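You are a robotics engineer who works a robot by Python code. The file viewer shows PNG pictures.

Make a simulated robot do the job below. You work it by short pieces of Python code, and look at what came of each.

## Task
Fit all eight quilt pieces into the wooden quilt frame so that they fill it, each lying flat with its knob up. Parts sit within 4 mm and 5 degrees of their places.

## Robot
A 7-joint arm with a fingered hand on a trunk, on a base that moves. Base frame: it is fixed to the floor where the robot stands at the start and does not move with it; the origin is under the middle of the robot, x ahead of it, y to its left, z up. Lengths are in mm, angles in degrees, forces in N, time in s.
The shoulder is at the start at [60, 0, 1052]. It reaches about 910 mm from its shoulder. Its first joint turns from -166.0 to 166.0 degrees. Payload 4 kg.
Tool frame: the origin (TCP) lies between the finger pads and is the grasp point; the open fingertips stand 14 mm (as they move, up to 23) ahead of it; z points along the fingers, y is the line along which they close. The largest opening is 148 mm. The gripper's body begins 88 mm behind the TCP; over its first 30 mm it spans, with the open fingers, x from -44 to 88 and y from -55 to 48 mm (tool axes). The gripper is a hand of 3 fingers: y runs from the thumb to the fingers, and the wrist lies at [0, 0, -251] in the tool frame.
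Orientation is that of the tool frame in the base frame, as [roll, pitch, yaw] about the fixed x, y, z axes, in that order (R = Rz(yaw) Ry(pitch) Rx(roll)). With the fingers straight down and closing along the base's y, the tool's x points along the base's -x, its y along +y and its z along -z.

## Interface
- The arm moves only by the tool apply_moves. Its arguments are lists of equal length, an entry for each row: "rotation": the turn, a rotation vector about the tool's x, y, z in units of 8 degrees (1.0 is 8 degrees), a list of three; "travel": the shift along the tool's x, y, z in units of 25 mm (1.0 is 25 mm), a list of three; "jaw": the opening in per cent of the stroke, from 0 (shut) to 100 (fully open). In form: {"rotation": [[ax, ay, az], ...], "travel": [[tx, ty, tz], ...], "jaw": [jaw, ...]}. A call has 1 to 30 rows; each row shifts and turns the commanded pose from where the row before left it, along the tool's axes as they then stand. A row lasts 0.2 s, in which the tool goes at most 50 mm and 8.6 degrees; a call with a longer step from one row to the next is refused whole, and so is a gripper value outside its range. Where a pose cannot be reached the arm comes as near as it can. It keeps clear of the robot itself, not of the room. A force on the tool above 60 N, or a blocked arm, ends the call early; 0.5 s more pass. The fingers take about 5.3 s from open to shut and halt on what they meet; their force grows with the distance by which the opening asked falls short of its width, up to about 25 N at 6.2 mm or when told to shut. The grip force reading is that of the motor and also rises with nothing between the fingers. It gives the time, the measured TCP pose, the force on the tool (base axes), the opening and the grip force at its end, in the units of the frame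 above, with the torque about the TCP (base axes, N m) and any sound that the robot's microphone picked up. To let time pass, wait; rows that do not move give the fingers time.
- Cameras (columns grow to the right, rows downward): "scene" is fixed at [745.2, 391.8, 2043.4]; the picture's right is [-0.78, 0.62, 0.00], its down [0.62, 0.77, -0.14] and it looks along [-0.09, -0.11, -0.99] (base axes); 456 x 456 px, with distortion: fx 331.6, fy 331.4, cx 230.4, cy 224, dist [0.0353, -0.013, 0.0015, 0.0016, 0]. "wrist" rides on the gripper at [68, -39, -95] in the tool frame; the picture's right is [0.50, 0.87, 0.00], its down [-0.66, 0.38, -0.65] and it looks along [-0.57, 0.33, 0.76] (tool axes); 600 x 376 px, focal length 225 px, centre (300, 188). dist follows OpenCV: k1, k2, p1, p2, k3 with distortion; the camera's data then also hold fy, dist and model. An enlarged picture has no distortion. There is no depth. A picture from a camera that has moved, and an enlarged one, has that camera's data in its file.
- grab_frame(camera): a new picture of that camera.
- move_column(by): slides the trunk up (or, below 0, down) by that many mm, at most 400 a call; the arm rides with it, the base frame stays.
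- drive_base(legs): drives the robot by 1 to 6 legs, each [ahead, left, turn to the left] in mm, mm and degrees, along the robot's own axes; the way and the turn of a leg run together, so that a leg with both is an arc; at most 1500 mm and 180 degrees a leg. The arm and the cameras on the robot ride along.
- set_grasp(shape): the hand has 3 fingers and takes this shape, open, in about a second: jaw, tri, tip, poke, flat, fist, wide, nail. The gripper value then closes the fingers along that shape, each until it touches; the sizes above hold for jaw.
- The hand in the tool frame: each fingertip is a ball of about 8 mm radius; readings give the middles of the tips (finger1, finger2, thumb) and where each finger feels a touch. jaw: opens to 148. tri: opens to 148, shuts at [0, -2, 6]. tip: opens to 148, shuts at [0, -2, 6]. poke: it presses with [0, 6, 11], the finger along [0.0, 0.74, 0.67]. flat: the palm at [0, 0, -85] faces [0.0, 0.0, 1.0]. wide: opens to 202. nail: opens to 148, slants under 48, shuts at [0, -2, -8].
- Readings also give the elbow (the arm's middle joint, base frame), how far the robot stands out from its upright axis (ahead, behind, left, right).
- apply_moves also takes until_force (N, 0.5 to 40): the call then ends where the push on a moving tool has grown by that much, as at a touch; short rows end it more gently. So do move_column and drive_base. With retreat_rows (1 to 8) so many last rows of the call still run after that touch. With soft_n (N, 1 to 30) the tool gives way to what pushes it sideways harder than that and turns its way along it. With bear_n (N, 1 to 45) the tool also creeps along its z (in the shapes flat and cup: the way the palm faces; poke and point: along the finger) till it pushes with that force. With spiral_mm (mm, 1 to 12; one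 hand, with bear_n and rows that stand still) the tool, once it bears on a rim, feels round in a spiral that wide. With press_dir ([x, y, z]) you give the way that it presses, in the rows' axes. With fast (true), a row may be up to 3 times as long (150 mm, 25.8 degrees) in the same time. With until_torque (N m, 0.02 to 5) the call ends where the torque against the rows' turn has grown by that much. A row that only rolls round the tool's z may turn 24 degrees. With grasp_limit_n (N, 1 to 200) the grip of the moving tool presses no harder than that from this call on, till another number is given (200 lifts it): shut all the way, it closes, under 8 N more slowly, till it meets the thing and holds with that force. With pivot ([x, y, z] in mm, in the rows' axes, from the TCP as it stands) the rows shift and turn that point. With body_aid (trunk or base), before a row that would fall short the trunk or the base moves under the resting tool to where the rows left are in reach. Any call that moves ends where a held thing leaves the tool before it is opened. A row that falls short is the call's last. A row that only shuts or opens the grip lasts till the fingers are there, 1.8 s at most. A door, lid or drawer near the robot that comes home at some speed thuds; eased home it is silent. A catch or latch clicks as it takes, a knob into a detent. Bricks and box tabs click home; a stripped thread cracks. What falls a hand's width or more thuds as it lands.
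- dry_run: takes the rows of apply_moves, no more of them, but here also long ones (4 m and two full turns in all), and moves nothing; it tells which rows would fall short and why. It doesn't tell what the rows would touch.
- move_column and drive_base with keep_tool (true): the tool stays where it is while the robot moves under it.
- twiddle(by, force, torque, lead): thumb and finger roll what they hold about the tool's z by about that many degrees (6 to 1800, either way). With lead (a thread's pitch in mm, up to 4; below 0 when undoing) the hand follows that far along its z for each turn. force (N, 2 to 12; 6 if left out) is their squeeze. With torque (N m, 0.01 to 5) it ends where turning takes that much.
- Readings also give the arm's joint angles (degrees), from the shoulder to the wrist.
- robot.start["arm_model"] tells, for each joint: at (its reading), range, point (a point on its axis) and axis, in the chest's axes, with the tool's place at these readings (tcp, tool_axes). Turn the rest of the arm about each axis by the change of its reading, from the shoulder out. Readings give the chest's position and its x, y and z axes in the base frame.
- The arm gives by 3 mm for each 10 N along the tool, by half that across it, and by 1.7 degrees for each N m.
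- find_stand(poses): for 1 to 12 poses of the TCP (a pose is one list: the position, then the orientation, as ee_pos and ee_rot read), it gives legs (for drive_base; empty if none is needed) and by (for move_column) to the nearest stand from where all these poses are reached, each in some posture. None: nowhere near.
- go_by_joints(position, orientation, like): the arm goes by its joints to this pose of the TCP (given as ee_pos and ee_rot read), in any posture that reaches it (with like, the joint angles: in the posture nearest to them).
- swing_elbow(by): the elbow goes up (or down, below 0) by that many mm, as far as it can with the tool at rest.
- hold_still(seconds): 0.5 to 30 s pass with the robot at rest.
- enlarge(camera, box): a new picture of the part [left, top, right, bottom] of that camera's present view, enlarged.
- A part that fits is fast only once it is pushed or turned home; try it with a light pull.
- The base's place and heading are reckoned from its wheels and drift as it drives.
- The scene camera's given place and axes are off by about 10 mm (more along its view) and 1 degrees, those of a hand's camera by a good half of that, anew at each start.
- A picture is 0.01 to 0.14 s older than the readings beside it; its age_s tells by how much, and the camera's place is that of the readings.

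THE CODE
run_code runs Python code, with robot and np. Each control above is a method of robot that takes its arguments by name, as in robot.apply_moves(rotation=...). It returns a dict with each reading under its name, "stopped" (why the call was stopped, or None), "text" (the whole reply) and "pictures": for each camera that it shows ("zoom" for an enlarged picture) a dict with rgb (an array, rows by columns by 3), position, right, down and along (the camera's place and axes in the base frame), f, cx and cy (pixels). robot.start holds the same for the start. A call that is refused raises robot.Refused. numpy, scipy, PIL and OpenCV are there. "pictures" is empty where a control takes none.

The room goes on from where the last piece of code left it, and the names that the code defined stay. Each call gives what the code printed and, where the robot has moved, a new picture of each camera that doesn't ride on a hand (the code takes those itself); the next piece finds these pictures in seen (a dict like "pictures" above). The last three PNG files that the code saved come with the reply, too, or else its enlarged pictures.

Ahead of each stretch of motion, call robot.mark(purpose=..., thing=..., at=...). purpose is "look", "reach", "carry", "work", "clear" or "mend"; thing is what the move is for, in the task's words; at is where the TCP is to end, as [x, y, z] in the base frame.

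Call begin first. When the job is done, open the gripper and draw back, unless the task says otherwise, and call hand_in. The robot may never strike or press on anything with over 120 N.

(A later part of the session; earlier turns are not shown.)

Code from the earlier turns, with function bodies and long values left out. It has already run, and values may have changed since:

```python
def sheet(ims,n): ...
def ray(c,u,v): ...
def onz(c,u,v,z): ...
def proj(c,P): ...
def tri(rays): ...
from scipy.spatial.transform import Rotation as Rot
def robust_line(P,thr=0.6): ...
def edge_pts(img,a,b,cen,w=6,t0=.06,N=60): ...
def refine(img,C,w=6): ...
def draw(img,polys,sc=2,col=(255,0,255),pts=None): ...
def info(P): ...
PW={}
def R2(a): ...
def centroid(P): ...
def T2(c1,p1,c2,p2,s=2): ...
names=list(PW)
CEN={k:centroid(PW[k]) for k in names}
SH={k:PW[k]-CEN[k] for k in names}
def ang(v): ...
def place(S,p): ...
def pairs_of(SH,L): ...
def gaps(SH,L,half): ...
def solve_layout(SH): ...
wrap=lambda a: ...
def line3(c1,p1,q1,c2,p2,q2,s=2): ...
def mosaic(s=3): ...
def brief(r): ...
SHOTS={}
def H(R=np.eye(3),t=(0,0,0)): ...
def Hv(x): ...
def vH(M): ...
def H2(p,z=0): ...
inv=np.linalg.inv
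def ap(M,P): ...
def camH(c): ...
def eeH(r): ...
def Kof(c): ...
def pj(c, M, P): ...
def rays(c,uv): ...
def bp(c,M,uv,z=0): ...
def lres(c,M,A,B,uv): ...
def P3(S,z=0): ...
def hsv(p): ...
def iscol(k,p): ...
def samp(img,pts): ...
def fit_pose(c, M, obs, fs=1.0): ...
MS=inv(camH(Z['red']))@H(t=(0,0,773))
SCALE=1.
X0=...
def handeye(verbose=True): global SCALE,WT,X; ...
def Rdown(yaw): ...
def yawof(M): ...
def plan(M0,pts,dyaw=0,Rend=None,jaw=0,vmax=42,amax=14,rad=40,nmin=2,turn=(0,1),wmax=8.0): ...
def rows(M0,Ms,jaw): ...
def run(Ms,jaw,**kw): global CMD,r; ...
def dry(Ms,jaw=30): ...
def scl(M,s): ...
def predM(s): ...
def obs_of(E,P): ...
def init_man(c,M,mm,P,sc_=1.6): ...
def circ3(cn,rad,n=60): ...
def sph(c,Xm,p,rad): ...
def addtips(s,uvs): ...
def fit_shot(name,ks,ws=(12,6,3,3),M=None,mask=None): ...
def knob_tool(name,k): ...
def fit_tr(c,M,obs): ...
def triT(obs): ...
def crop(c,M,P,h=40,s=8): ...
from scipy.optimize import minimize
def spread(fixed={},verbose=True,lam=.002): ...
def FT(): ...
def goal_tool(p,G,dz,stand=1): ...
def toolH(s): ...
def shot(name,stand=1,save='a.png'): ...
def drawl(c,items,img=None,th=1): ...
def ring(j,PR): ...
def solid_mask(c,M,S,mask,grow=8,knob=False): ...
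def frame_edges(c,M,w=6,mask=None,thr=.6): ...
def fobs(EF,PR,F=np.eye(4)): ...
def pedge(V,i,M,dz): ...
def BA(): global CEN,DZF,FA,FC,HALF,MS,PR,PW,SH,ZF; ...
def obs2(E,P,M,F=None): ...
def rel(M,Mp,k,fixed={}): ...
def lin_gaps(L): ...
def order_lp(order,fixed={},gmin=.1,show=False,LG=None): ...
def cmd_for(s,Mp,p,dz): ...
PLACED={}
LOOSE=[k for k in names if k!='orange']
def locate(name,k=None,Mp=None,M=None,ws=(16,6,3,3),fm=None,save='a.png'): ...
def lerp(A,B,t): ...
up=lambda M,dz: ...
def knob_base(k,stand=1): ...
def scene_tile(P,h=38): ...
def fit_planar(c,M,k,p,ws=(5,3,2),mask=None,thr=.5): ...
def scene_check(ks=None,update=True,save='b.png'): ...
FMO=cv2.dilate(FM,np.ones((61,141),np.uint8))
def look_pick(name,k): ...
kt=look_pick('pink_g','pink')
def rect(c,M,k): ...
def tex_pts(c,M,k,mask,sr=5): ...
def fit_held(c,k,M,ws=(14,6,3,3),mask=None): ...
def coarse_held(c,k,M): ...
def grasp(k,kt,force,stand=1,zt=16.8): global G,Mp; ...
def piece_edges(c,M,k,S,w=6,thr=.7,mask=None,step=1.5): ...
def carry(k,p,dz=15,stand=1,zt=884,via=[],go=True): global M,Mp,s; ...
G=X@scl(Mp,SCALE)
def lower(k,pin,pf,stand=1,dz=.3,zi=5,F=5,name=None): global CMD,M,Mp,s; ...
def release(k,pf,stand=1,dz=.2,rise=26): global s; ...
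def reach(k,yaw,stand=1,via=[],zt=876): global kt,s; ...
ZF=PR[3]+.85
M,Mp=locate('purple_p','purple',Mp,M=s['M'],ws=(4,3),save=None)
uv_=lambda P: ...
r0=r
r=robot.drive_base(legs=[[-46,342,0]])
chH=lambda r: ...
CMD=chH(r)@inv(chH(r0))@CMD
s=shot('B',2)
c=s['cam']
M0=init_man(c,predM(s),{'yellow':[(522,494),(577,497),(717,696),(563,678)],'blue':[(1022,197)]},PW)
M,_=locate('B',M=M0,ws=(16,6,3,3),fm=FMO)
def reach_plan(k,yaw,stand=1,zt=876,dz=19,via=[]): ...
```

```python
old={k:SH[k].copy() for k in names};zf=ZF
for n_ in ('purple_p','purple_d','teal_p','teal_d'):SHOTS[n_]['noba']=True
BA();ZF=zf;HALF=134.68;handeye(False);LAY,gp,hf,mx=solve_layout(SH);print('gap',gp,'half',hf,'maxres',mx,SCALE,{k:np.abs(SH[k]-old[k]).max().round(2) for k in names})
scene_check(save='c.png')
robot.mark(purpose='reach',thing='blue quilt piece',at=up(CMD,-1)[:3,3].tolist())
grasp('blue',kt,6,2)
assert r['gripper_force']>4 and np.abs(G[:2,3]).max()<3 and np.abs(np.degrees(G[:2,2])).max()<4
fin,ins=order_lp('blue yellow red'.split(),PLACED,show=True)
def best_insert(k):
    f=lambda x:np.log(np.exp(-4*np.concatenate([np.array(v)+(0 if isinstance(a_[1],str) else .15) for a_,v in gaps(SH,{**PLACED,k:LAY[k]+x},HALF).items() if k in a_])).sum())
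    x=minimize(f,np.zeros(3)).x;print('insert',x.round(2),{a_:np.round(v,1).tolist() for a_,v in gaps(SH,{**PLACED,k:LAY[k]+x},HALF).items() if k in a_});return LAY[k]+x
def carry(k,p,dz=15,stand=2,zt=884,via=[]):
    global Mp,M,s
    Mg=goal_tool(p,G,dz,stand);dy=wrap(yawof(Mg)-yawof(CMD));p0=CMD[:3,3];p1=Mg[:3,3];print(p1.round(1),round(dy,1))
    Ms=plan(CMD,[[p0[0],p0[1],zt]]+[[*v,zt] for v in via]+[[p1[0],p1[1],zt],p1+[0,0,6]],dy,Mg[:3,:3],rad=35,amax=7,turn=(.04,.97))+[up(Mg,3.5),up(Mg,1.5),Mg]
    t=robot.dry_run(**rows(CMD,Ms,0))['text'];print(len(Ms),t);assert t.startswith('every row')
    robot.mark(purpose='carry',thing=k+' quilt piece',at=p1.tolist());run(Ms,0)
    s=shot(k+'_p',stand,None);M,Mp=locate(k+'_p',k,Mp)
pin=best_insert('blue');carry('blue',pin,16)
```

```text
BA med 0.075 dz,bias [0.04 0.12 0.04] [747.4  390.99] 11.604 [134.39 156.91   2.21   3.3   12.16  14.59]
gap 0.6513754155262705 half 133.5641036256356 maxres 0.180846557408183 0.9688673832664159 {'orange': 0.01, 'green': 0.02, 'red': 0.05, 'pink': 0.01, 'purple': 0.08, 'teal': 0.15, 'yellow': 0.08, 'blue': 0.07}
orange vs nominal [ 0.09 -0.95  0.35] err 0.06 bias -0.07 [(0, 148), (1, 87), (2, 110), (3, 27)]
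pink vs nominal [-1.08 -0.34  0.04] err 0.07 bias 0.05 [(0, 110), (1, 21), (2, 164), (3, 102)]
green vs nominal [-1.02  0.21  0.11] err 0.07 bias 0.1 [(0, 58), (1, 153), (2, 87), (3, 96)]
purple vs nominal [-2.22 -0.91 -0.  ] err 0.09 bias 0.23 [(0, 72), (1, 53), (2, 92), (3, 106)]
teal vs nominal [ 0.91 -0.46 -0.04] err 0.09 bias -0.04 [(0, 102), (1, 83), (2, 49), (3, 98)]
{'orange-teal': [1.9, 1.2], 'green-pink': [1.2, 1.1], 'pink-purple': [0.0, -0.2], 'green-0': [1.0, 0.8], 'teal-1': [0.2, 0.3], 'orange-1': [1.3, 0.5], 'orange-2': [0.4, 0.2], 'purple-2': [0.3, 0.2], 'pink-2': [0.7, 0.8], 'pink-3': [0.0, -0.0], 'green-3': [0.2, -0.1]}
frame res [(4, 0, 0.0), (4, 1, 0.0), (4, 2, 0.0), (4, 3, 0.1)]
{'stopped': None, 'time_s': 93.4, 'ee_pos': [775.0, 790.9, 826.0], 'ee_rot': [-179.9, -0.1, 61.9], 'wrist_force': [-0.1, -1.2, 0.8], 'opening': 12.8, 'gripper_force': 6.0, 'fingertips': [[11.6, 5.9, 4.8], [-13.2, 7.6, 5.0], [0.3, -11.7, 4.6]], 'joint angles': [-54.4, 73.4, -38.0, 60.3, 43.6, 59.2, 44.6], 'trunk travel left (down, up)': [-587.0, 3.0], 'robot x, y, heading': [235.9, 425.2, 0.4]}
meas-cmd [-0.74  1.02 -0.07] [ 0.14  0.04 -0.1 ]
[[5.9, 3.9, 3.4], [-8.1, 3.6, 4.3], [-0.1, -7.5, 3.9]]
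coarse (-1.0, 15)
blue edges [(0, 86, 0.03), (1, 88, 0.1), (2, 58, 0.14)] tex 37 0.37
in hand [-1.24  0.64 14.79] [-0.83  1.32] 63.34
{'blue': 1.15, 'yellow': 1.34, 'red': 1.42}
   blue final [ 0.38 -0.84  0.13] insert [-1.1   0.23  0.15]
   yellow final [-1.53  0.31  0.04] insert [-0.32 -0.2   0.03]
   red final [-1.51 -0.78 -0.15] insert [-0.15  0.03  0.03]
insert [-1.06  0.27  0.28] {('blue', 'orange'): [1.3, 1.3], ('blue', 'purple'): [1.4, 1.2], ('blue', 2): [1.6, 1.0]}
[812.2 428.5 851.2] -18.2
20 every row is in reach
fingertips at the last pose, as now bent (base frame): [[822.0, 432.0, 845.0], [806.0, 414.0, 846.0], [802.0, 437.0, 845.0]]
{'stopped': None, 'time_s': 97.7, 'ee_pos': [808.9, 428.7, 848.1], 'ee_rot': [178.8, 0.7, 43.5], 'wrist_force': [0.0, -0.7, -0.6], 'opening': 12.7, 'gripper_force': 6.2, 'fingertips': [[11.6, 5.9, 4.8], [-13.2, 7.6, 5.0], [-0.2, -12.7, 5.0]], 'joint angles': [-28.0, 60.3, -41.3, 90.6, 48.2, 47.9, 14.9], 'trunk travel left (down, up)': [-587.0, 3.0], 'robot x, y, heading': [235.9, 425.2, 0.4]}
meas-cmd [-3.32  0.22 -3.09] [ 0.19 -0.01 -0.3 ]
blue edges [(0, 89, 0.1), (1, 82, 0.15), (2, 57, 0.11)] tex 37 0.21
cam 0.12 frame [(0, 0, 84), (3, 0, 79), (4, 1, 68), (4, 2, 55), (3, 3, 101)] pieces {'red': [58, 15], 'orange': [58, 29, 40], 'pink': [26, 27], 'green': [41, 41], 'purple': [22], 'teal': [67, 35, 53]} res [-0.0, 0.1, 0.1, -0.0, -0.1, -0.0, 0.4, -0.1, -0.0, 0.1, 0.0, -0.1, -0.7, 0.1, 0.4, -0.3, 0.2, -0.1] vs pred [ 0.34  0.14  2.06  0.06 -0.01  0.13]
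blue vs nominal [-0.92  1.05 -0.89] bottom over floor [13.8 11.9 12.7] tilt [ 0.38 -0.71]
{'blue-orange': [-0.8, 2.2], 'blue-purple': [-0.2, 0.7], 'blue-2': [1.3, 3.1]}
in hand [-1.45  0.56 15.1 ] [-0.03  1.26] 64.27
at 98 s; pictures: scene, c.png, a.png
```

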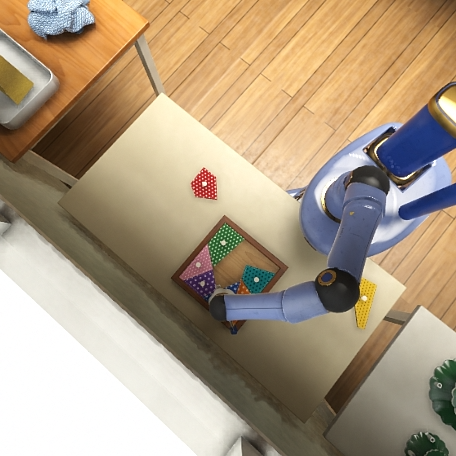

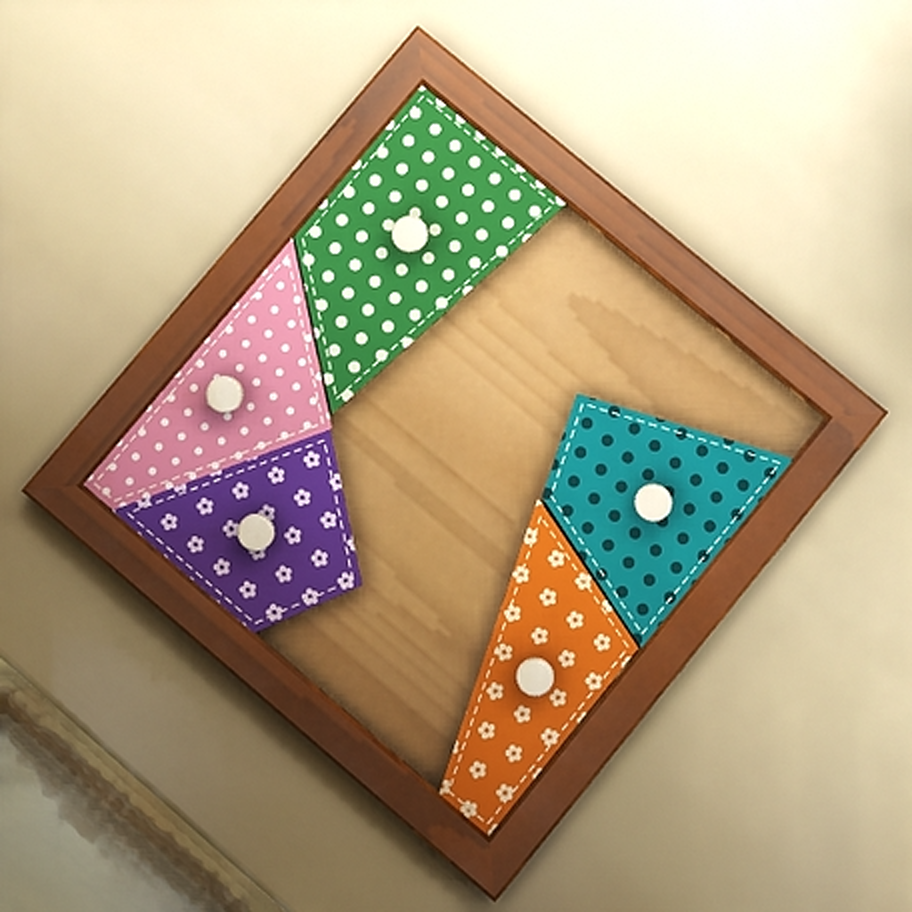

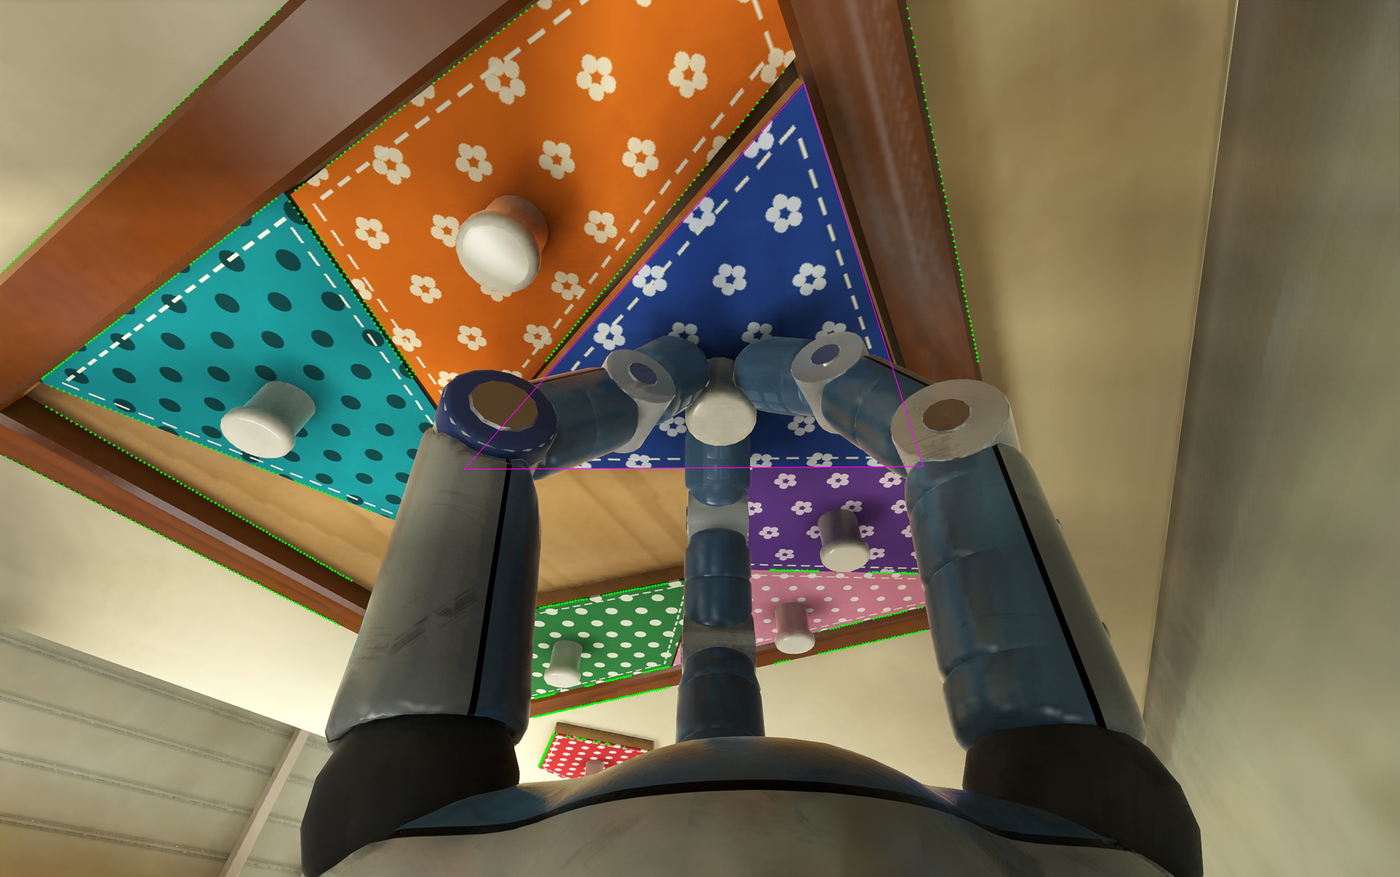

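```python
def step(k,p,dz,name,n=3,F=3,stand=2):
    global s,M,Mp
    Mb=cmd_for(s,Mp,p,dz);print('shift',(Mb[:3,3]-CMD[:3,3]).round(2),vH(Mb@inv(CMD))[3:].round(2))
    robot.mark(purpose='carry',thing=k+' quilt piece',at=Mb[:3,3].tolist())
    z0=CMD[2,3];Ms=[]
    for i in range(1,n+1):
        A=lerp(CMD,Mb,min(1,i/max(1,(n+1)//2 if n<4 else 1)));A[2,3]=z0+(Mb[2,3]-z0)*(i/n)**(1 if n<4 else 1.5);Ms.append(A)
    run(Ms,0,until_force=F);print(r['ft_torque'])
    s=shot(name,stand,None);M,Mp=locate(name,k,Mp)
step('blue',pin,11,'blue_a')
```

```text
shift [ 0.58 -0.11 -1.8 ] [ 0.52 -0.61  1.17]
{'stopped': None, 'time_s': 98.7, 'ee_pos': [810.4, 428.0, 848.2], 'ee_rot': [179.0, -0.2, 44.8], 'wrist_force': [-0.1, 0.6, -0.3], 'opening': 12.6, 'gripper_force': 4.1, 'fingertips': [[11.6, 5.7, 6.0], [-13.2, 7.6, 5.0], [0.7, -13.6, 5.5]], 'joint angles': [-27.1, 59.7, -40.3, 91.3, 48.7, 46.9, 12.4], 'trunk travel left (down, up)': [-587.0, 3.0], 'robot x, y, heading': [235.9, 425.2, 0.4]}
meas-cmd [-2.4  -0.37 -1.19] [ 0.45  0.1  -0.17]
[0.02, -0.04, 0.01]
blue edges [(0, 87, 0.14), (1, 78, 0.12), (2, 59, 0.12)] tex 38 0.17
cam 0.14 frame [(0, 0, 89), (3, 0, 79), (4, 1, 59), (0, 2, 10), (4, 2, 54), (3, 3, 98)] pieces {'red': [28, 16], 'orange': [58, 32, 39], 'pink': [24, 31, 16], 'green': [37, 20, 35], 'purple': [22], 'teal': [67, 34, 56]} res [-0.0, 0.1, 0.2, 1.4, -0.2, -0.1, -0.0, 0.4, -0.0, 0.0, 0.2, 0.0, -0.1, -0.1, -0.6, -0.0, 0.1, 0.5, -0.2, 0.2, -0.1] vs pred [-0.35  0.08  1.09  0.18  0.07 -0.03]
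blue vs nominal [-1.46  0.66  1.44] bottom over floor [13.7  9.5 12.5] tilt [ 1.56 -1.25]
{'blue-orange': [3.2, 0.3], 'blue-purple': [2.3, 0.9], 'blue-2': [3.2, 0.2]}
in hand [-1.34  0.67 15.27] [2.03 0.46] 63.3
at 99 s; pictures: scene, a.png
```

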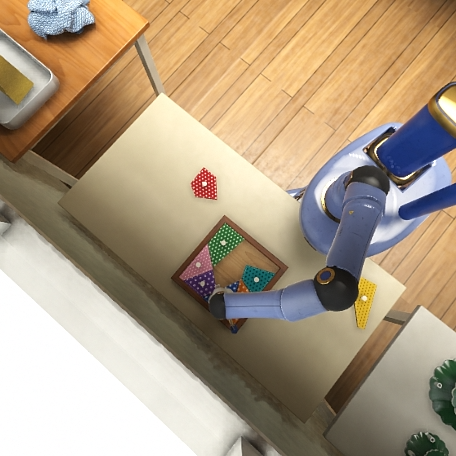

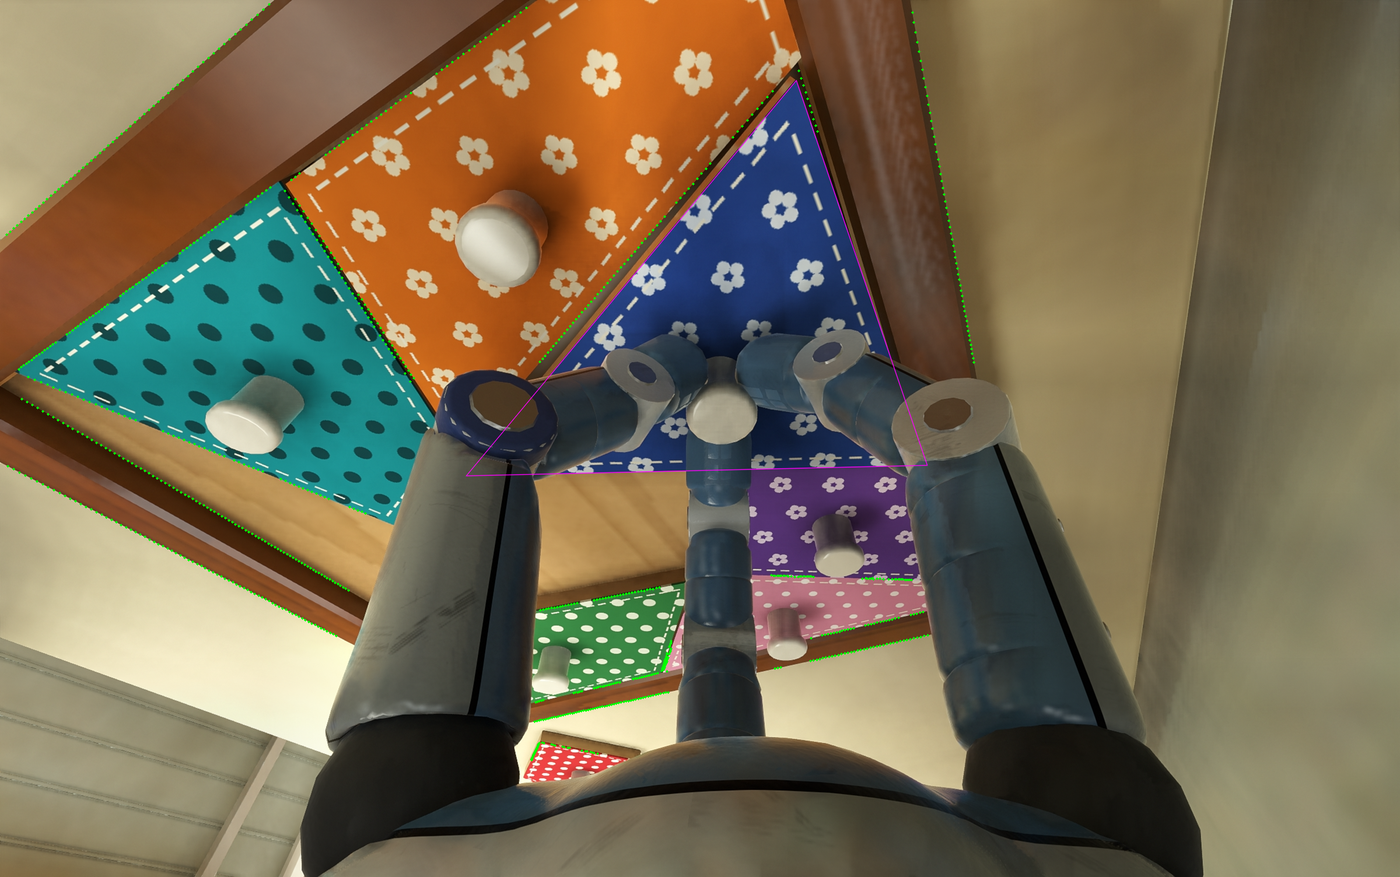

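```python
step('blue',pin,6,'blue_b',n=5,F=2.5)
```

```text
shift [ 0.08 -0.05 -5.88] [ 1.77 -0.94 -1.16]
{'stopped': None, 'time_s': 100.1, 'ee_pos': [811.2, 429.4, 842.9], 'ee_rot': [179.8, -1.8, 43.5], 'wrist_force': [0.3, 0.2, 0.2], 'opening': 12.6, 'gripper_force': 4.3, 'fingertips': [[11.6, 5.7, 6.0], [-13.2, 7.6, 5.0], [0.7, -13.6, 5.5]], 'joint angles': [-25.6, 59.7, -38.9, 91.8, 50.4, 45.9, 11.5], 'trunk travel left (down, up)': [-587.0, 3.0], 'robot x, y, heading': [235.9, 425.2, 0.4]}
meas-cmd [-1.68  1.08 -0.62] [ 0.37  0.45 -0.29]
[-0.01, -0.04, -0.02]
blue edges [(0, 87, 0.13), (1, 89, 0.09), (2, 59, 0.11)] tex 38 0.19
cam 0.13 frame [(0, 0, 87), (3, 0, 76), (4, 1, 59), (4, 2, 53), (3, 3, 96)] pieces {'orange': [54, 30, 41], 'pink': [25, 27], 'green': [39, 38], 'purple': [22], 'teal': [67, 34, 57]} res [-0.0, 0.1, 0.1, -0.1, -0.2, -0.0, -0.0, 0.1, 0.1, -0.1, -0.7, 0.1, 0.4, -0.2, 0.2, -0.1] vs pred [-1.04  0.77  1.13  0.21 -0.15  0.09]
blue vs nominal [-1.83  0.3   0.19] bottom over floor [6.6 5.5 6. ] tilt [ 0.24 -0.38]
{'blue-orange': [1.9, 2.1], 'blue-purple': [0.6, 0.5], 'blue-2': [1.6, 1.2]}
in hand [-1.4   0.73 15.38] [2.11 0.36] 63.22
at 100 s; pictures: scene, a.png
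```

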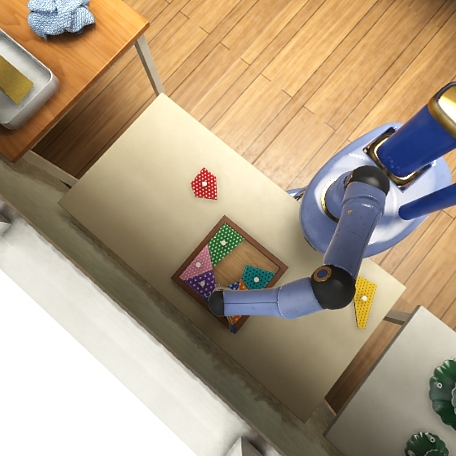

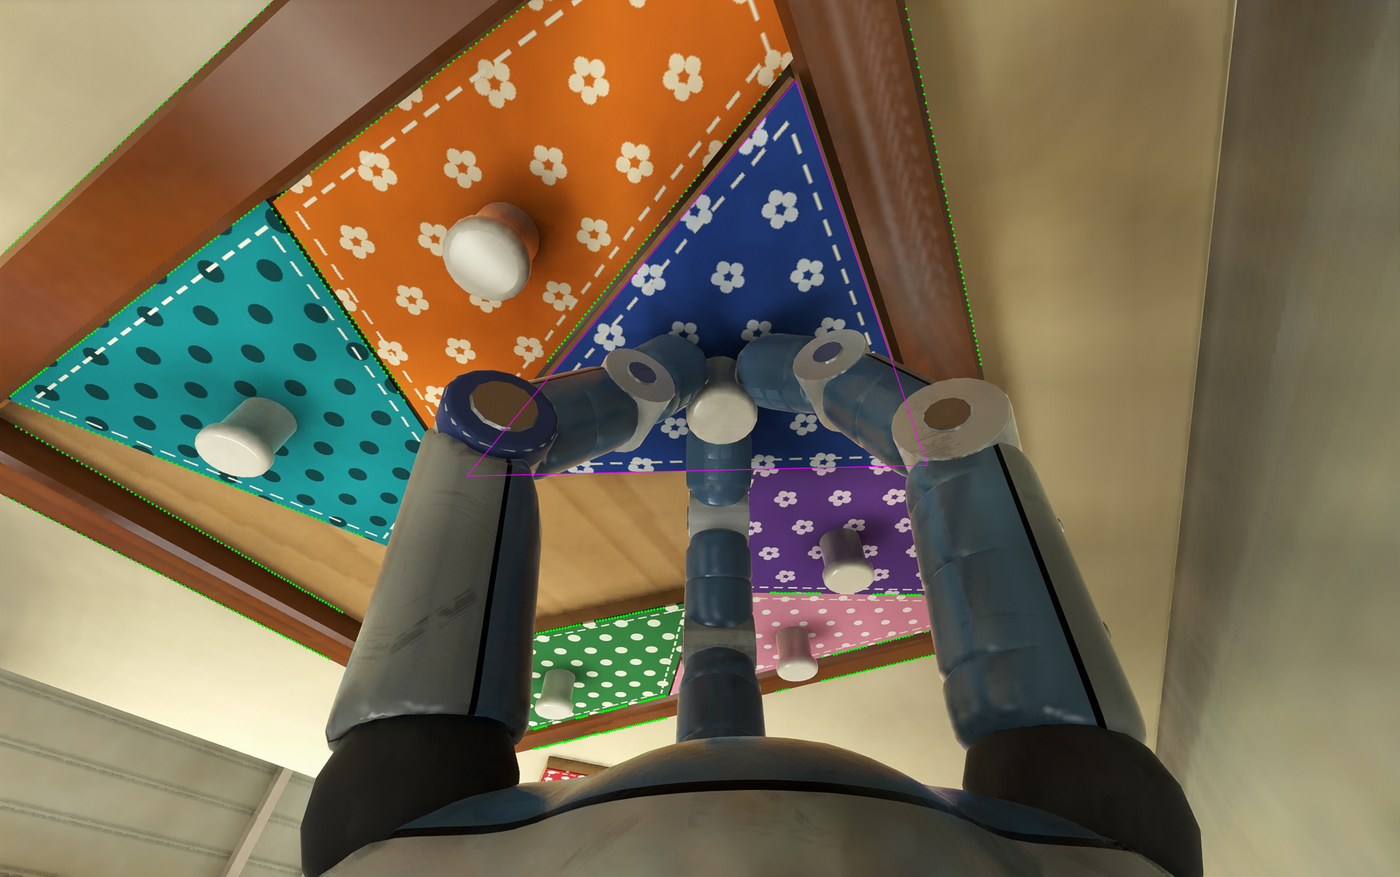

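```python
step('blue',LAY['blue']+[.7,-.9,.05],.4,'blue_d',n=3,F=4)
```

```text
shift [ 0.6   2.54 -5.64] [ 0.31 -0.32 -0.14]
{'stopped': None, 'time_s': 101.0, 'ee_pos': [811.2, 430.0, 837.6], 'ee_rot': [179.7, -2.2, 43.6], 'wrist_force': [-0.2, 0.2, 0.0], 'opening': 12.5, 'gripper_force': 4.2, 'fingertips': [[11.6, 5.7, 6.0], [-13.2, 7.6, 5.0], [0.7, -13.6, 5.5]], 'joint angles': [-25.3, 60.0, -38.1, 91.8, 51.1, 45.2, 11.2], 'trunk travel left (down, up)': [-587.0, 3.0], 'robot x, y, heading': [235.9, 425.2, 0.4]}
meas-cmd [-2.28 -0.85 -0.27] [ 0.27  0.41 -0.04]
[0.01, 0.02, 0.02]
blue edges [(0, 88, 0.13), (1, 69, 0.1), (2, 60, 0.11)] tex 39 0.19
cam 0.15 frame [(0, 0, 87), (3, 0, 75), (4, 1, 60), (4, 2, 51), (3, 3, 95)] pieces {'orange': [28], 'pink': [24, 27], 'green': [38, 35], 'purple': [28, 21], 'teal': [65, 34, 50]} res [-0.0, 0.0, 0.3, -0.1, -0.1, -2.7, 0.2, -0.2, -0.6, 0.1, -0.3, 0.3, -0.3, 0.1, -0.1] vs pred [-0.12  0.32  1.06  0.31 -0.12  0.08]
blue vs nominal [ 1.39 -1.01 -0.03] bottom over floor [0.8 1.1 1.2] tilt [0.04 0.16]
{'blue-orange': [-1.0, -0.2], 'blue-purple': [3.8, 3.9], 'blue-2': [0.0, 0.1]}
in hand [-1.44  0.61 15.13] [2.04 0.15] 63.39
at 101 s; pictures: scene, a.png
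```

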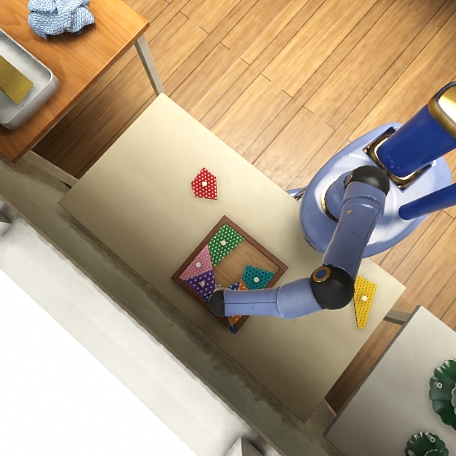

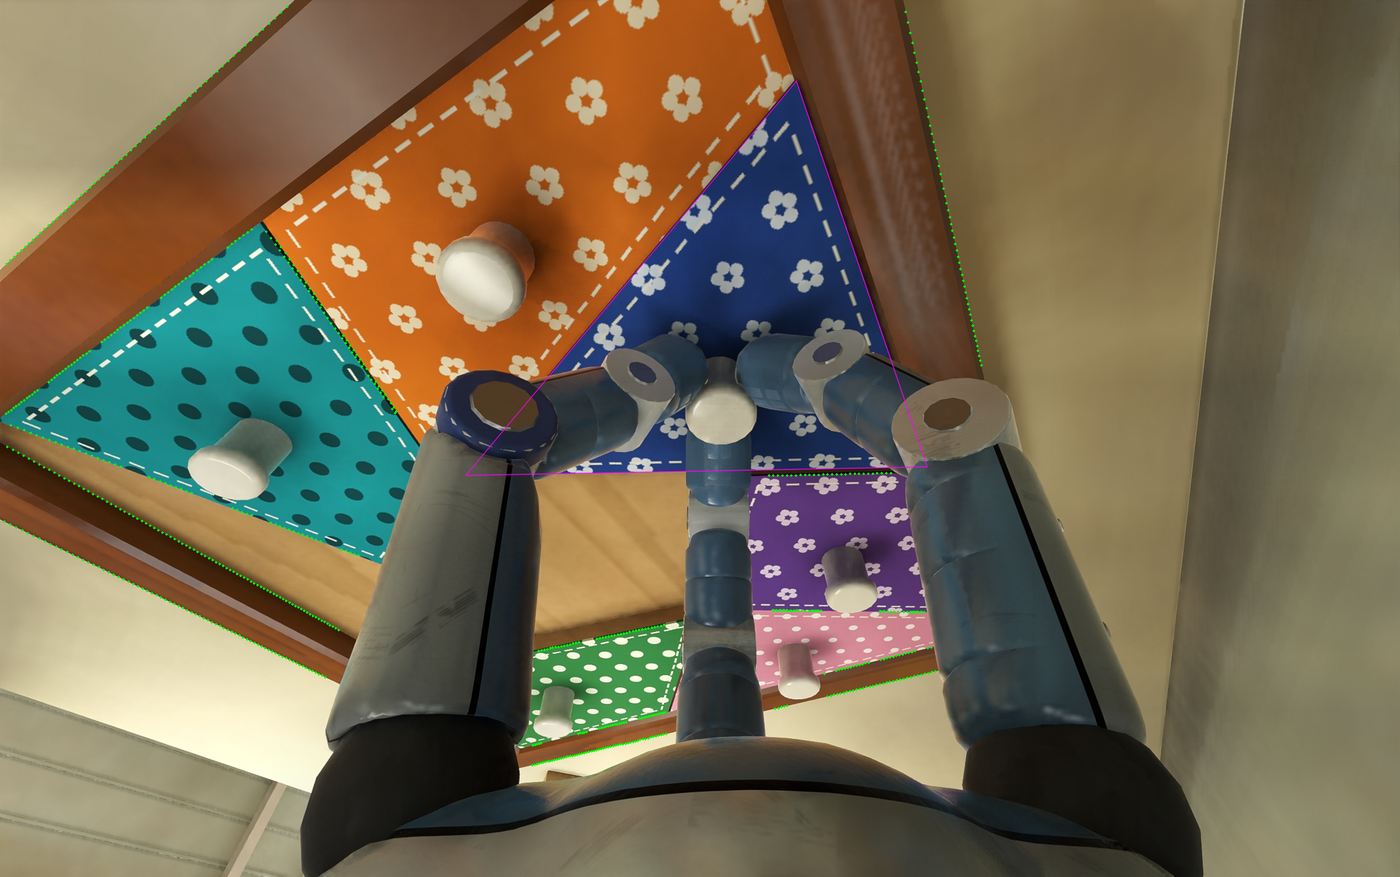

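```python
release('blue',s['p']+[-.2,0,0],2,dz=.3)
assert r.get('touch') is None and r['opening']>40
handeye(False);reach('yellow',62,2);scene_check()
```

```text
{'stopped': None, 'time_s': 104.5, 'ee_pos': [810.2, 431.1, 863.7], 'ee_rot': [179.6, -2.2, 43.6], 'wrist_force': [-0.4, 0.2, 0.3], 'opening': 47.8, 'gripper_force': 0.1, 'fingertips': [[27.1, 16.9, 6.1], [-26.5, 15.1, 4.7], [-0.7, -30.2, 6.5]], 'joint angles': [-26.3, 57.2, -39.7, 92.3, 49.0, 47.3, 12.5], 'trunk travel left (down, up)': [-587.0, 3.0], 'robot x, y, heading': [236.0, 425.2, 0.4]}
meas-cmd [-3.36  0.44  0.58] [ 0.19  0.26 -0.05]
None
cam 0.13 frame [(0, 0, 68), (3, 0, 70), (4, 1, 91), (4, 2, 46), (3, 3, 46)] pieces {'orange': [21], 'pink': [9, 18], 'green': [15, 20], 'purple': [9], 'teal': [67, 27, 41]} res [-0.1, 0.1, 0.2, -0.1, -0.1, -2.1, -0.2, -0.1, -0.6, 0.1, 0.5, -0.4, -0.1, -0.1] vs pred [ 0.73  0.99  0.88  0.26 -0.04  0.03]
blue vs nominal [ 1.46 -0.91 -0.01] err 0.12 bias 0.05 [(0, 65), (1, 81)]
[418.9 735.3 827.4] 18 19
{'stopped': None, 'time_s': 108.6, 'ee_pos': [416.8, 737.6, 828.4], 'ee_rot': [-179.9, -0.1, 61.6], 'wrist_force': [-0.1, 1.1, 0.5], 'opening': 39.4, 'gripper_force': 0.0, 'fingertips': [[23.1, 14.3, 5.9], [-24.4, 14.1, 5.3], [0.2, -26.5, 5.6]], 'joint angles': [-90.6, 42.3, -24.9, 130.8, 60.8, 19.1, 41.4], 'trunk travel left (down, up)': [-587.0, 3.0], 'robot x, y, heading': [235.9, 425.2, 0.4]}
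meas-cmd [-2.1   2.31  1.04] [ 0.14  0.04 -0.4 ]
None
yellow 0.43 [(0, 63), (1, 93), (2, 18), (3, 112)] knob in tool [ 0.56  1.35 18.87]
orange vs nominal [ 1.07 -0.77 -0.06] err 0.08 bias 0.04 [(0, 146), (1, 89), (2, 110), (3, 26)]
pink vs nominal [-1.08 -0.34  0.04] err 0.07 bias 0.05 [(0, 112), (1, 21), (2, 164), (3, 103)]
green vs nominal [-1.03  0.21  0.11] err 0.07 bias 0.09 [(0, 58), (1, 151), (2, 88), (3, 97)]
purple vs nominal [-2.19 -0.93 -0.02] err 0.11 bias 0.19 [(0, 72), (1, 55), (2, 92), (3, 107)]
teal vs nominal [ 0.98 -0.39 -0.02] err 0.08 bias -0.01 [(0, 99), (1, 83), (2, 49), (3, 103)]
blue vs nominal [ 1.45 -0.93 -0.03] err 0.07 bias 0.35 [(0, 134), (1, 143), (2, 93)]
{'orange-teal': [1.0, 1.0], 'green-pink': [1.2, 1.1], 'pink-purple': [0.1, -0.2], 'blue-orange': [0.4, 0.2], 'blue-purple': [3.8, 3.9], 'green-0': [1.0, 0.8], 'teal-1': [0.2, 0.2], 'orange-1': [-0.0, 0.0], 'orange-2': [0.4, 0.4], 'blue-2': [0.1, 0.2], 'purple-2': [0.2, 0.2], 'pink-2': [0.7, 0.8], 'pink-3': [0.0, -0.0], 'green-3': [0.2, -0.1]}
frame res [(4, 0, 0.0), (4, 1, 0.1), (4, 2, 0.0), (4, 3, 0.1)]
at 109 s; pictures: scene, a.png, b.png
```

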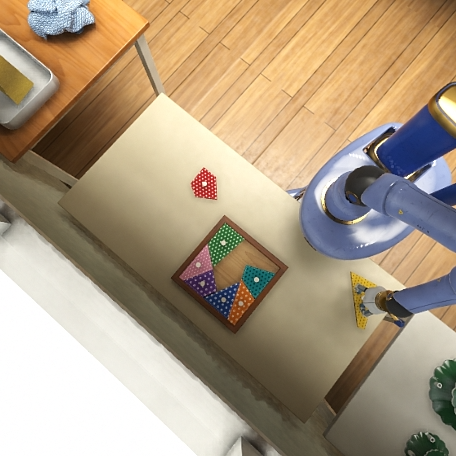

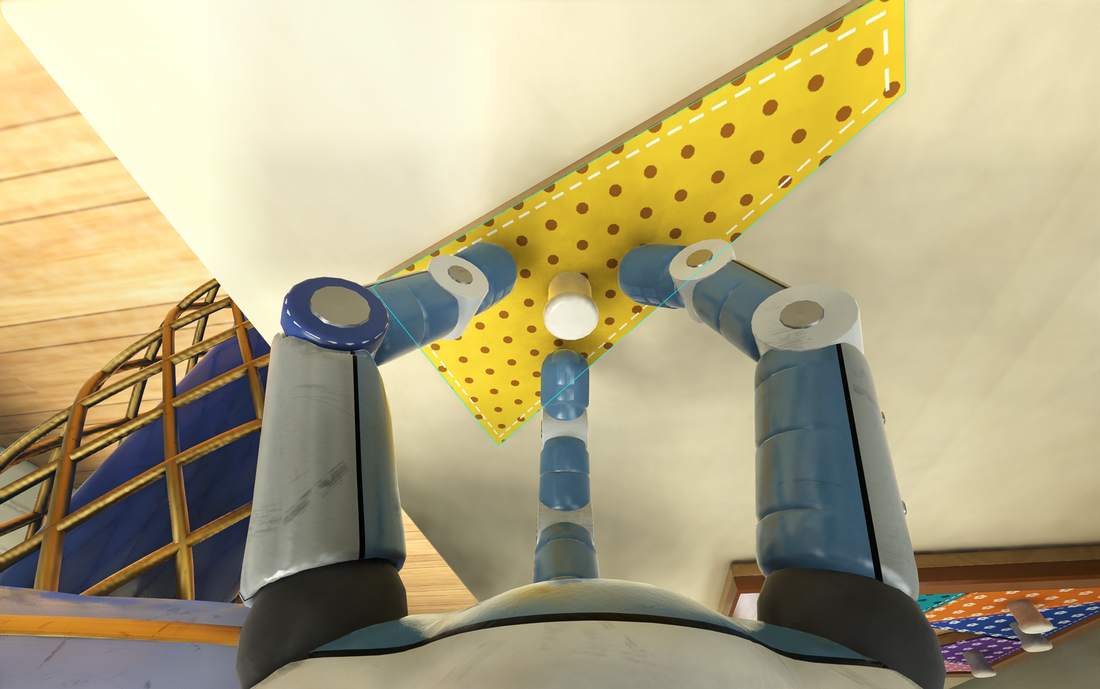

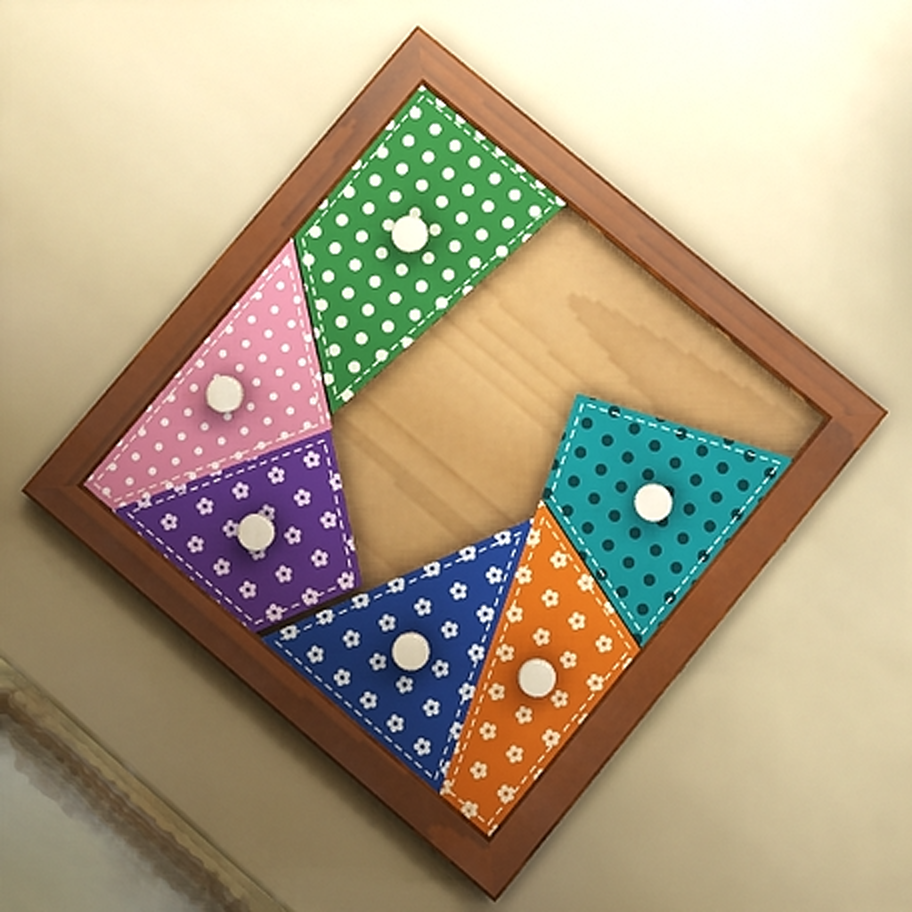

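```python
def reanchor(f=.6):
    global CMD
    a_=camH(s['cam'])@inv(X0);CMD=lerp(CMD,lerp(a_,eeH(r),.5),f)
reanchor()
robot.mark(purpose='reach',thing='yellow quilt piece',at=up(CMD,-2)[:3,3].tolist())
grasp('yellow',kt,8,2)
assert r['gripper_force']>4 and np.abs(G[:2,3]).max()<3 and np.abs(np.degrees(G[:2,2])).max()<4
fin,ins=order_lp('yellow red'.split(),PLACED,show=True)
pin=best_insert('yellow');carry('yellow',pin,17,via=[(610,660)])
```

```text
{'stopped': None, 'time_s': 110.4, 'ee_pos': [418.5, 737.5, 825.4], 'ee_rot': [-179.8, -0.1, 61.6], 'wrist_force': [-0.1, 0.2, -0.9], 'opening': 11.4, 'gripper_force': 7.9, 'fingertips': [[9.3, 5.2, 6.1], [-13.5, 7.5, 6.7], [-0.3, -13.3, 5.3]], 'joint angles': [-89.9, 42.6, -24.4, 130.5, 61.1, 18.9, 40.8], 'trunk travel left (down, up)': [-587.0, 3.0], 'robot x, y, heading': [235.9, 425.2, 0.4]}
meas-cmd [-0.96  0.73 -0.  ] [ 0.08  0.12 -0.12]
[[4.0, 2.8, 4.5], [-7.5, 5.2, 4.9], [-1.2, -7.6, 3.7]]
coarse (-1.5, 15)
yellow edges [(0, 75, 0.13), (1, 141, -0.01), (2, 30, 0.22), (3, 134, 0.18)] tex 159 0.51
in hand [-2.2  -0.33 15.11] [-0.08  1.29] 62.91
{'yellow': 1.34, 'red': 1.5}
   yellow final [-1.65  0.4   0.14] insert [-0.32 -0.18  0.02]
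   red final [-1.51 -0.79 -0.15] insert [-0.03 -0.01  0.15]
insert [-0.35 -0.22  0.1 ] {('green', 'yellow'): [1.5, 1.4], ('teal', 'yellow'): [1.3, 1.6], ('yellow', 0): [1.5, 1.2], ('yellow', 1): [1.6, 1.4]}
[637.5 377.1 852.7] 70.8
22 every row is in reach
fingertips at the last pose, as now bent (base frame): [[636.0, 388.0, 846.0], [652.0, 373.0, 846.0], [628.0, 369.0, 847.0]]
{'stopped': None, 'time_s': 115.1, 'ee_pos': [639.3, 376.4, 850.8], 'ee_rot': [178.9, 0.0, 132.4], 'wrist_force': [-0.1, -0.5, -0.2], 'opening': 11.3, 'gripper_force': 8.4, 'fingertips': [[8.7, 6.0, 6.2], [-13.5, 7.5, 6.7], [-0.3, -13.3, 5.3]], 'joint angles': [-0.6, 35.9, -11.1, 129.8, 28.0, 15.9, -77.2], 'trunk travel left (down, up)': [-587.0, 3.0], 'robot x, y, heading': [236.0, 425.2, 0.4]}
meas-cmd [ 1.77 -0.75 -1.92] [-0.06  0.22 -0.16]
yellow edges [(0, 68, -0.02), (1, 138, -0.0), (2, 30, 0.04), (3, 135, 0.15)] tex 165 0.42
cam 0.65 frame [(5, 0, 134), (4, 1, 153), (3, 2, 71), (3, 3, 106)] pieces {'red': [43, 11], 'orange': [16, 57], 'pink': [44, 38], 'green': [18, 33, 21], 'purple': [19, 36, 18], 'teal': [59, 18, 23], 'blue': [29, 51]} res [0.5, -1.4, -0.0, -0.3, 1.2, 3.3, -1.6, -0.1, -0.5, -1.2, 0.7, 1.4, 0.9, -0.6, 1.5, 0.4, 0.8, 1.6, -0.1, 0.4, -1.3] vs pred [-1.75 -0.72  0.8  -0.13  0.09 -0.08]
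yellow vs nominal [-2.46 -1.13  0.02] bottom over floor [15.8 15.2 15.5 15.6] tilt [-0.1   0.38]
{'green-yellow': [-0.4, -0.6], 'teal-yellow': [1.3, 1.5], 'yellow-0': [2.3, 2.3], 'yellow-1': [3.6, 3.5]}
in hand [-2.18 -0.22 14.94] [0.17 0.96] 63.03
at 115 s; pictures: scene, a.png
```

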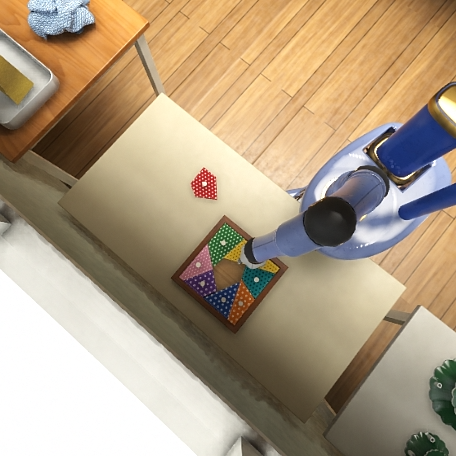

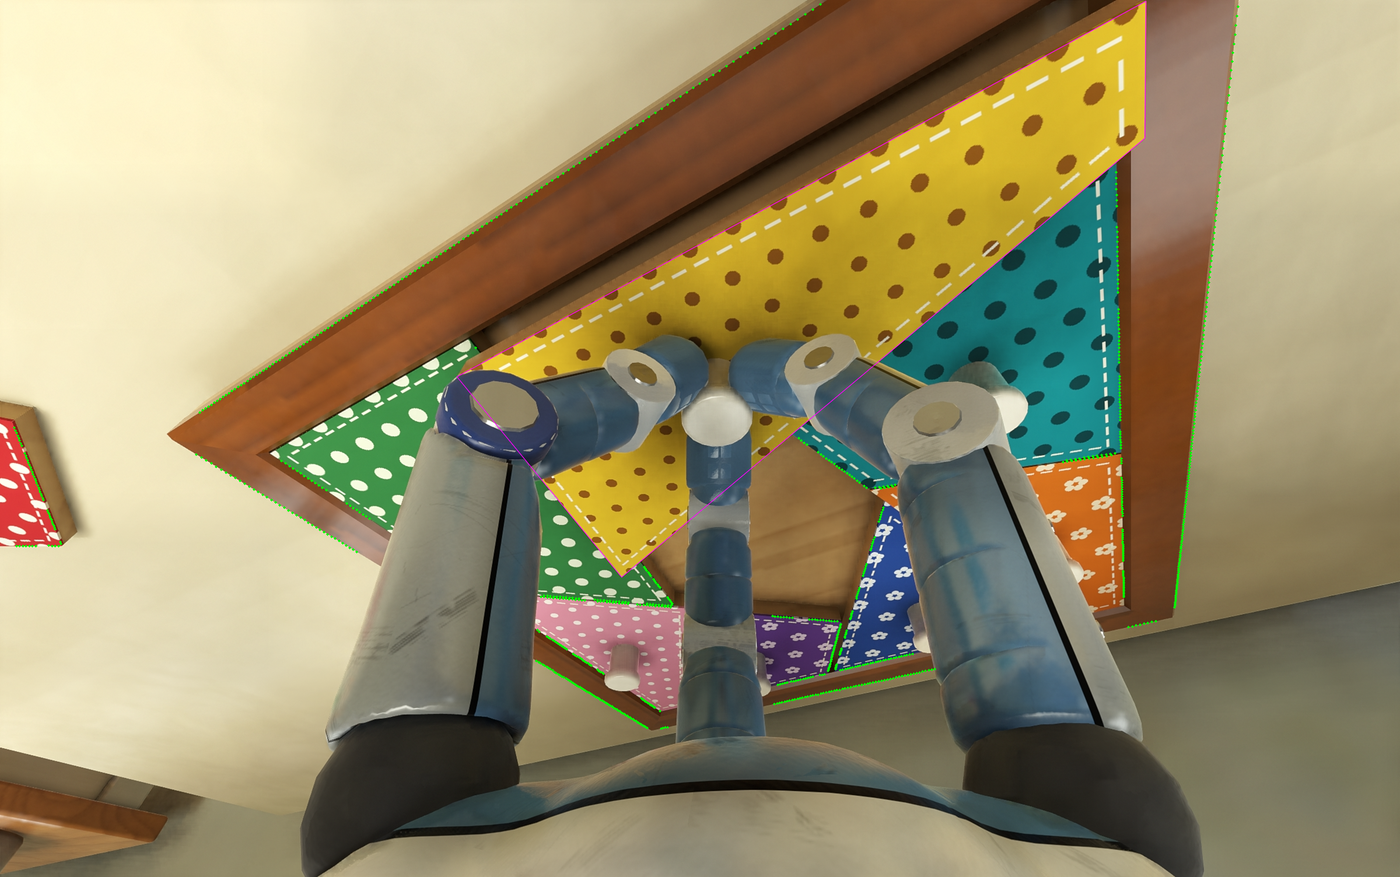

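```python
s=shot('yellow_p',2,None);M,Mp=locate('yellow_p','yellow',Mp,save=None)
```

```text
yellow edges [(0, 68, -0.0), (1, 139, -0.0), (2, 30, 0.04), (3, 135, 0.16)] tex 165 0.41
cam 0.65 frame [(5, 0, 134), (4, 1, 153), (3, 2, 71), (3, 3, 106)] pieces {'red': [43, 10], 'orange': [16, 57], 'pink': [44, 38], 'green': [18, 33, 21], 'purple': [19, 36, 18], 'teal': [59, 18, 23], 'blue': [29, 52]} res [0.5, -1.5, -0.0, -0.3, 1.2, 3.2, -1.6, -0.1, -0.5, -1.2, 0.7, 1.5, 0.9, -0.6, 1.5, 0.4, 0.8, 1.5, -0.1, 0.4, -1.3] vs pred [-1.75 -0.72  0.8  -0.13  0.09 -0.08]
yellow vs nominal [-2.46 -1.13  0.02] bottom over floor [15.8 15.2 15.5 15.6] tilt [-0.1   0.37]
{'green-yellow': [-0.4, -0.6], 'teal-yellow': [1.3, 1.5], 'yellow-0': [2.3, 2.3], 'yellow-1': [3.6, 3.5]}
in hand [-2.18 -0.23 14.94] [0.17 0.98] 63.03
at 115 s; pictures: 1303_zoom.png, 1304_zoom.png, 1305_zoom.png
```

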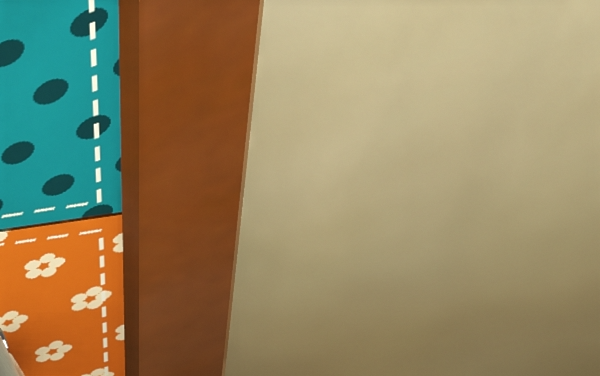

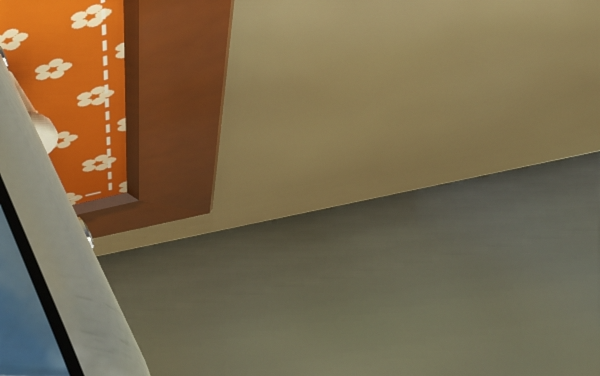

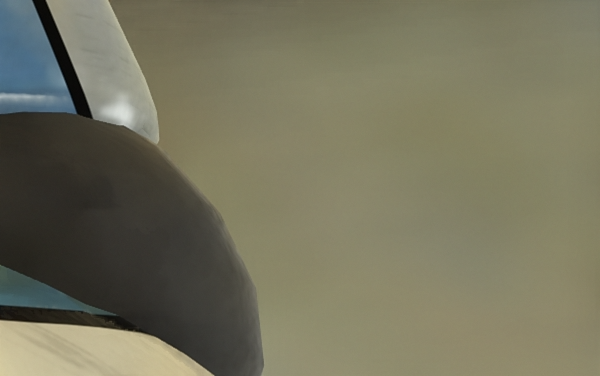

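```python
_fe=frame_edges;EXCL={(4,1)}
def frame_edges(*a,**k): return [e for e in _fe(*a,**k) if (e[0],e[1]) not in EXCL]
M,Mp=locate('yellow_p','yellow',Mp,save=None)
step('yellow',pin,12,'yellow_a',n=3,F=2.5)
```

```text
yellow edges [(0, 68, -0.0), (1, 139, -0.0), (2, 30, 0.04), (3, 135, 0.15)] tex 165 0.41
cam 0.44 frame [(5, 0, 134), (3, 2, 71), (3, 3, 106)] pieces {'red': [43, 8], 'orange': [15, 58], 'pink': [44, 38], 'green': [19, 33, 21], 'purple': [19, 36, 18], 'teal': [59, 18, 23], 'blue': [29, 49]} res [0.4, -0.2, -0.1, 0.7, 3.8, -0.5, -0.8, -0.4, -1.1, 1.0, 1.4, 0.6, -0.3, 1.4, 0.3, -0.2, 0.5, -0.7, 0.1, -1.2] vs pred [-1.82 -0.79  0.54 -0.15  0.18 -0.09]
yellow vs nominal [-2.53 -1.09  0.03] bottom over floor [15.9 15.4 15.9 16. ] tilt [-0.18  0.34]
{'green-yellow': [-0.5, -0.7], 'teal-yellow': [1.4, 1.6], 'yellow-0': [2.3, 2.2], 'yellow-1': [3.7, 3.6]}
in hand [-2.18 -0.23 14.94] [0.17 0.98] 63.03
shift [-1.16  1.95 -3.77] [-0.25  0.3   0.07]
{'stopped': None, 'time_s': 116.0, 'ee_pos': [636.5, 378.3, 847.2], 'ee_rot': [178.9, 0.0, 132.4], 'wrist_force': [0.6, 0.4, -0.3], 'opening': 11.3, 'gripper_force': 8.1, 'fingertips': [[8.7, 6.0, 6.2], [-13.5, 7.5, 6.7], [-0.3, -13.3, 5.3]], 'joint angles': [-0.3, 36.2, -10.6, 130.1, 28.2, 15.2, -77.3], 'trunk travel left (down, up)': [-587.0, 3.0], 'robot x, y, heading': [235.9, 425.2, 0.4]}
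meas-cmd [ 0.13 -0.8  -1.76] [ 0.18 -0.08 -0.23]
[0.0, 0.0, 0.0]
yellow edges [(0, 71, 0.05), (1, 141, -0.01), (2, 30, 0.06), (3, 132, 0.13)] tex 165 0.44
cam 0.47 frame [(5, 0, 137), (3, 2, 69), (3, 3, 106)] pieces {'red': [44], 'orange': [15, 58], 'pink': [42, 37], 'green': [21, 33, 21], 'purple': [18, 37, 18], 'teal': [61, 17, 25], 'blue': [28, 52]} res [0.4, -0.2, -0.1, 0.9, -0.5, -0.8, -0.4, -1.2, 1.1, 1.5, 0.7, -0.3, 1.6, 0.4, -0.2, 0.4, -0.6, 0.0, -1.3] vs pred [-1.64 -1.48  0.2  -0.39  0.19 -0.05]
yellow vs nominal [-0.47  0.59  0.02] bottom over floor [12.9 12.4 12.9 13.1] tilt [-0.2   0.32]
{'green-yellow': [1.3, 1.1], 'teal-yellow': [2.1, 2.3], 'yellow-0': [0.6, 0.6], 'yellow-1': [1.6, 1.5]}
in hand [-2.18 -0.24 14.92] [0.17 0.99] 63.03
at 116 s; pictures: scene, a.png
```

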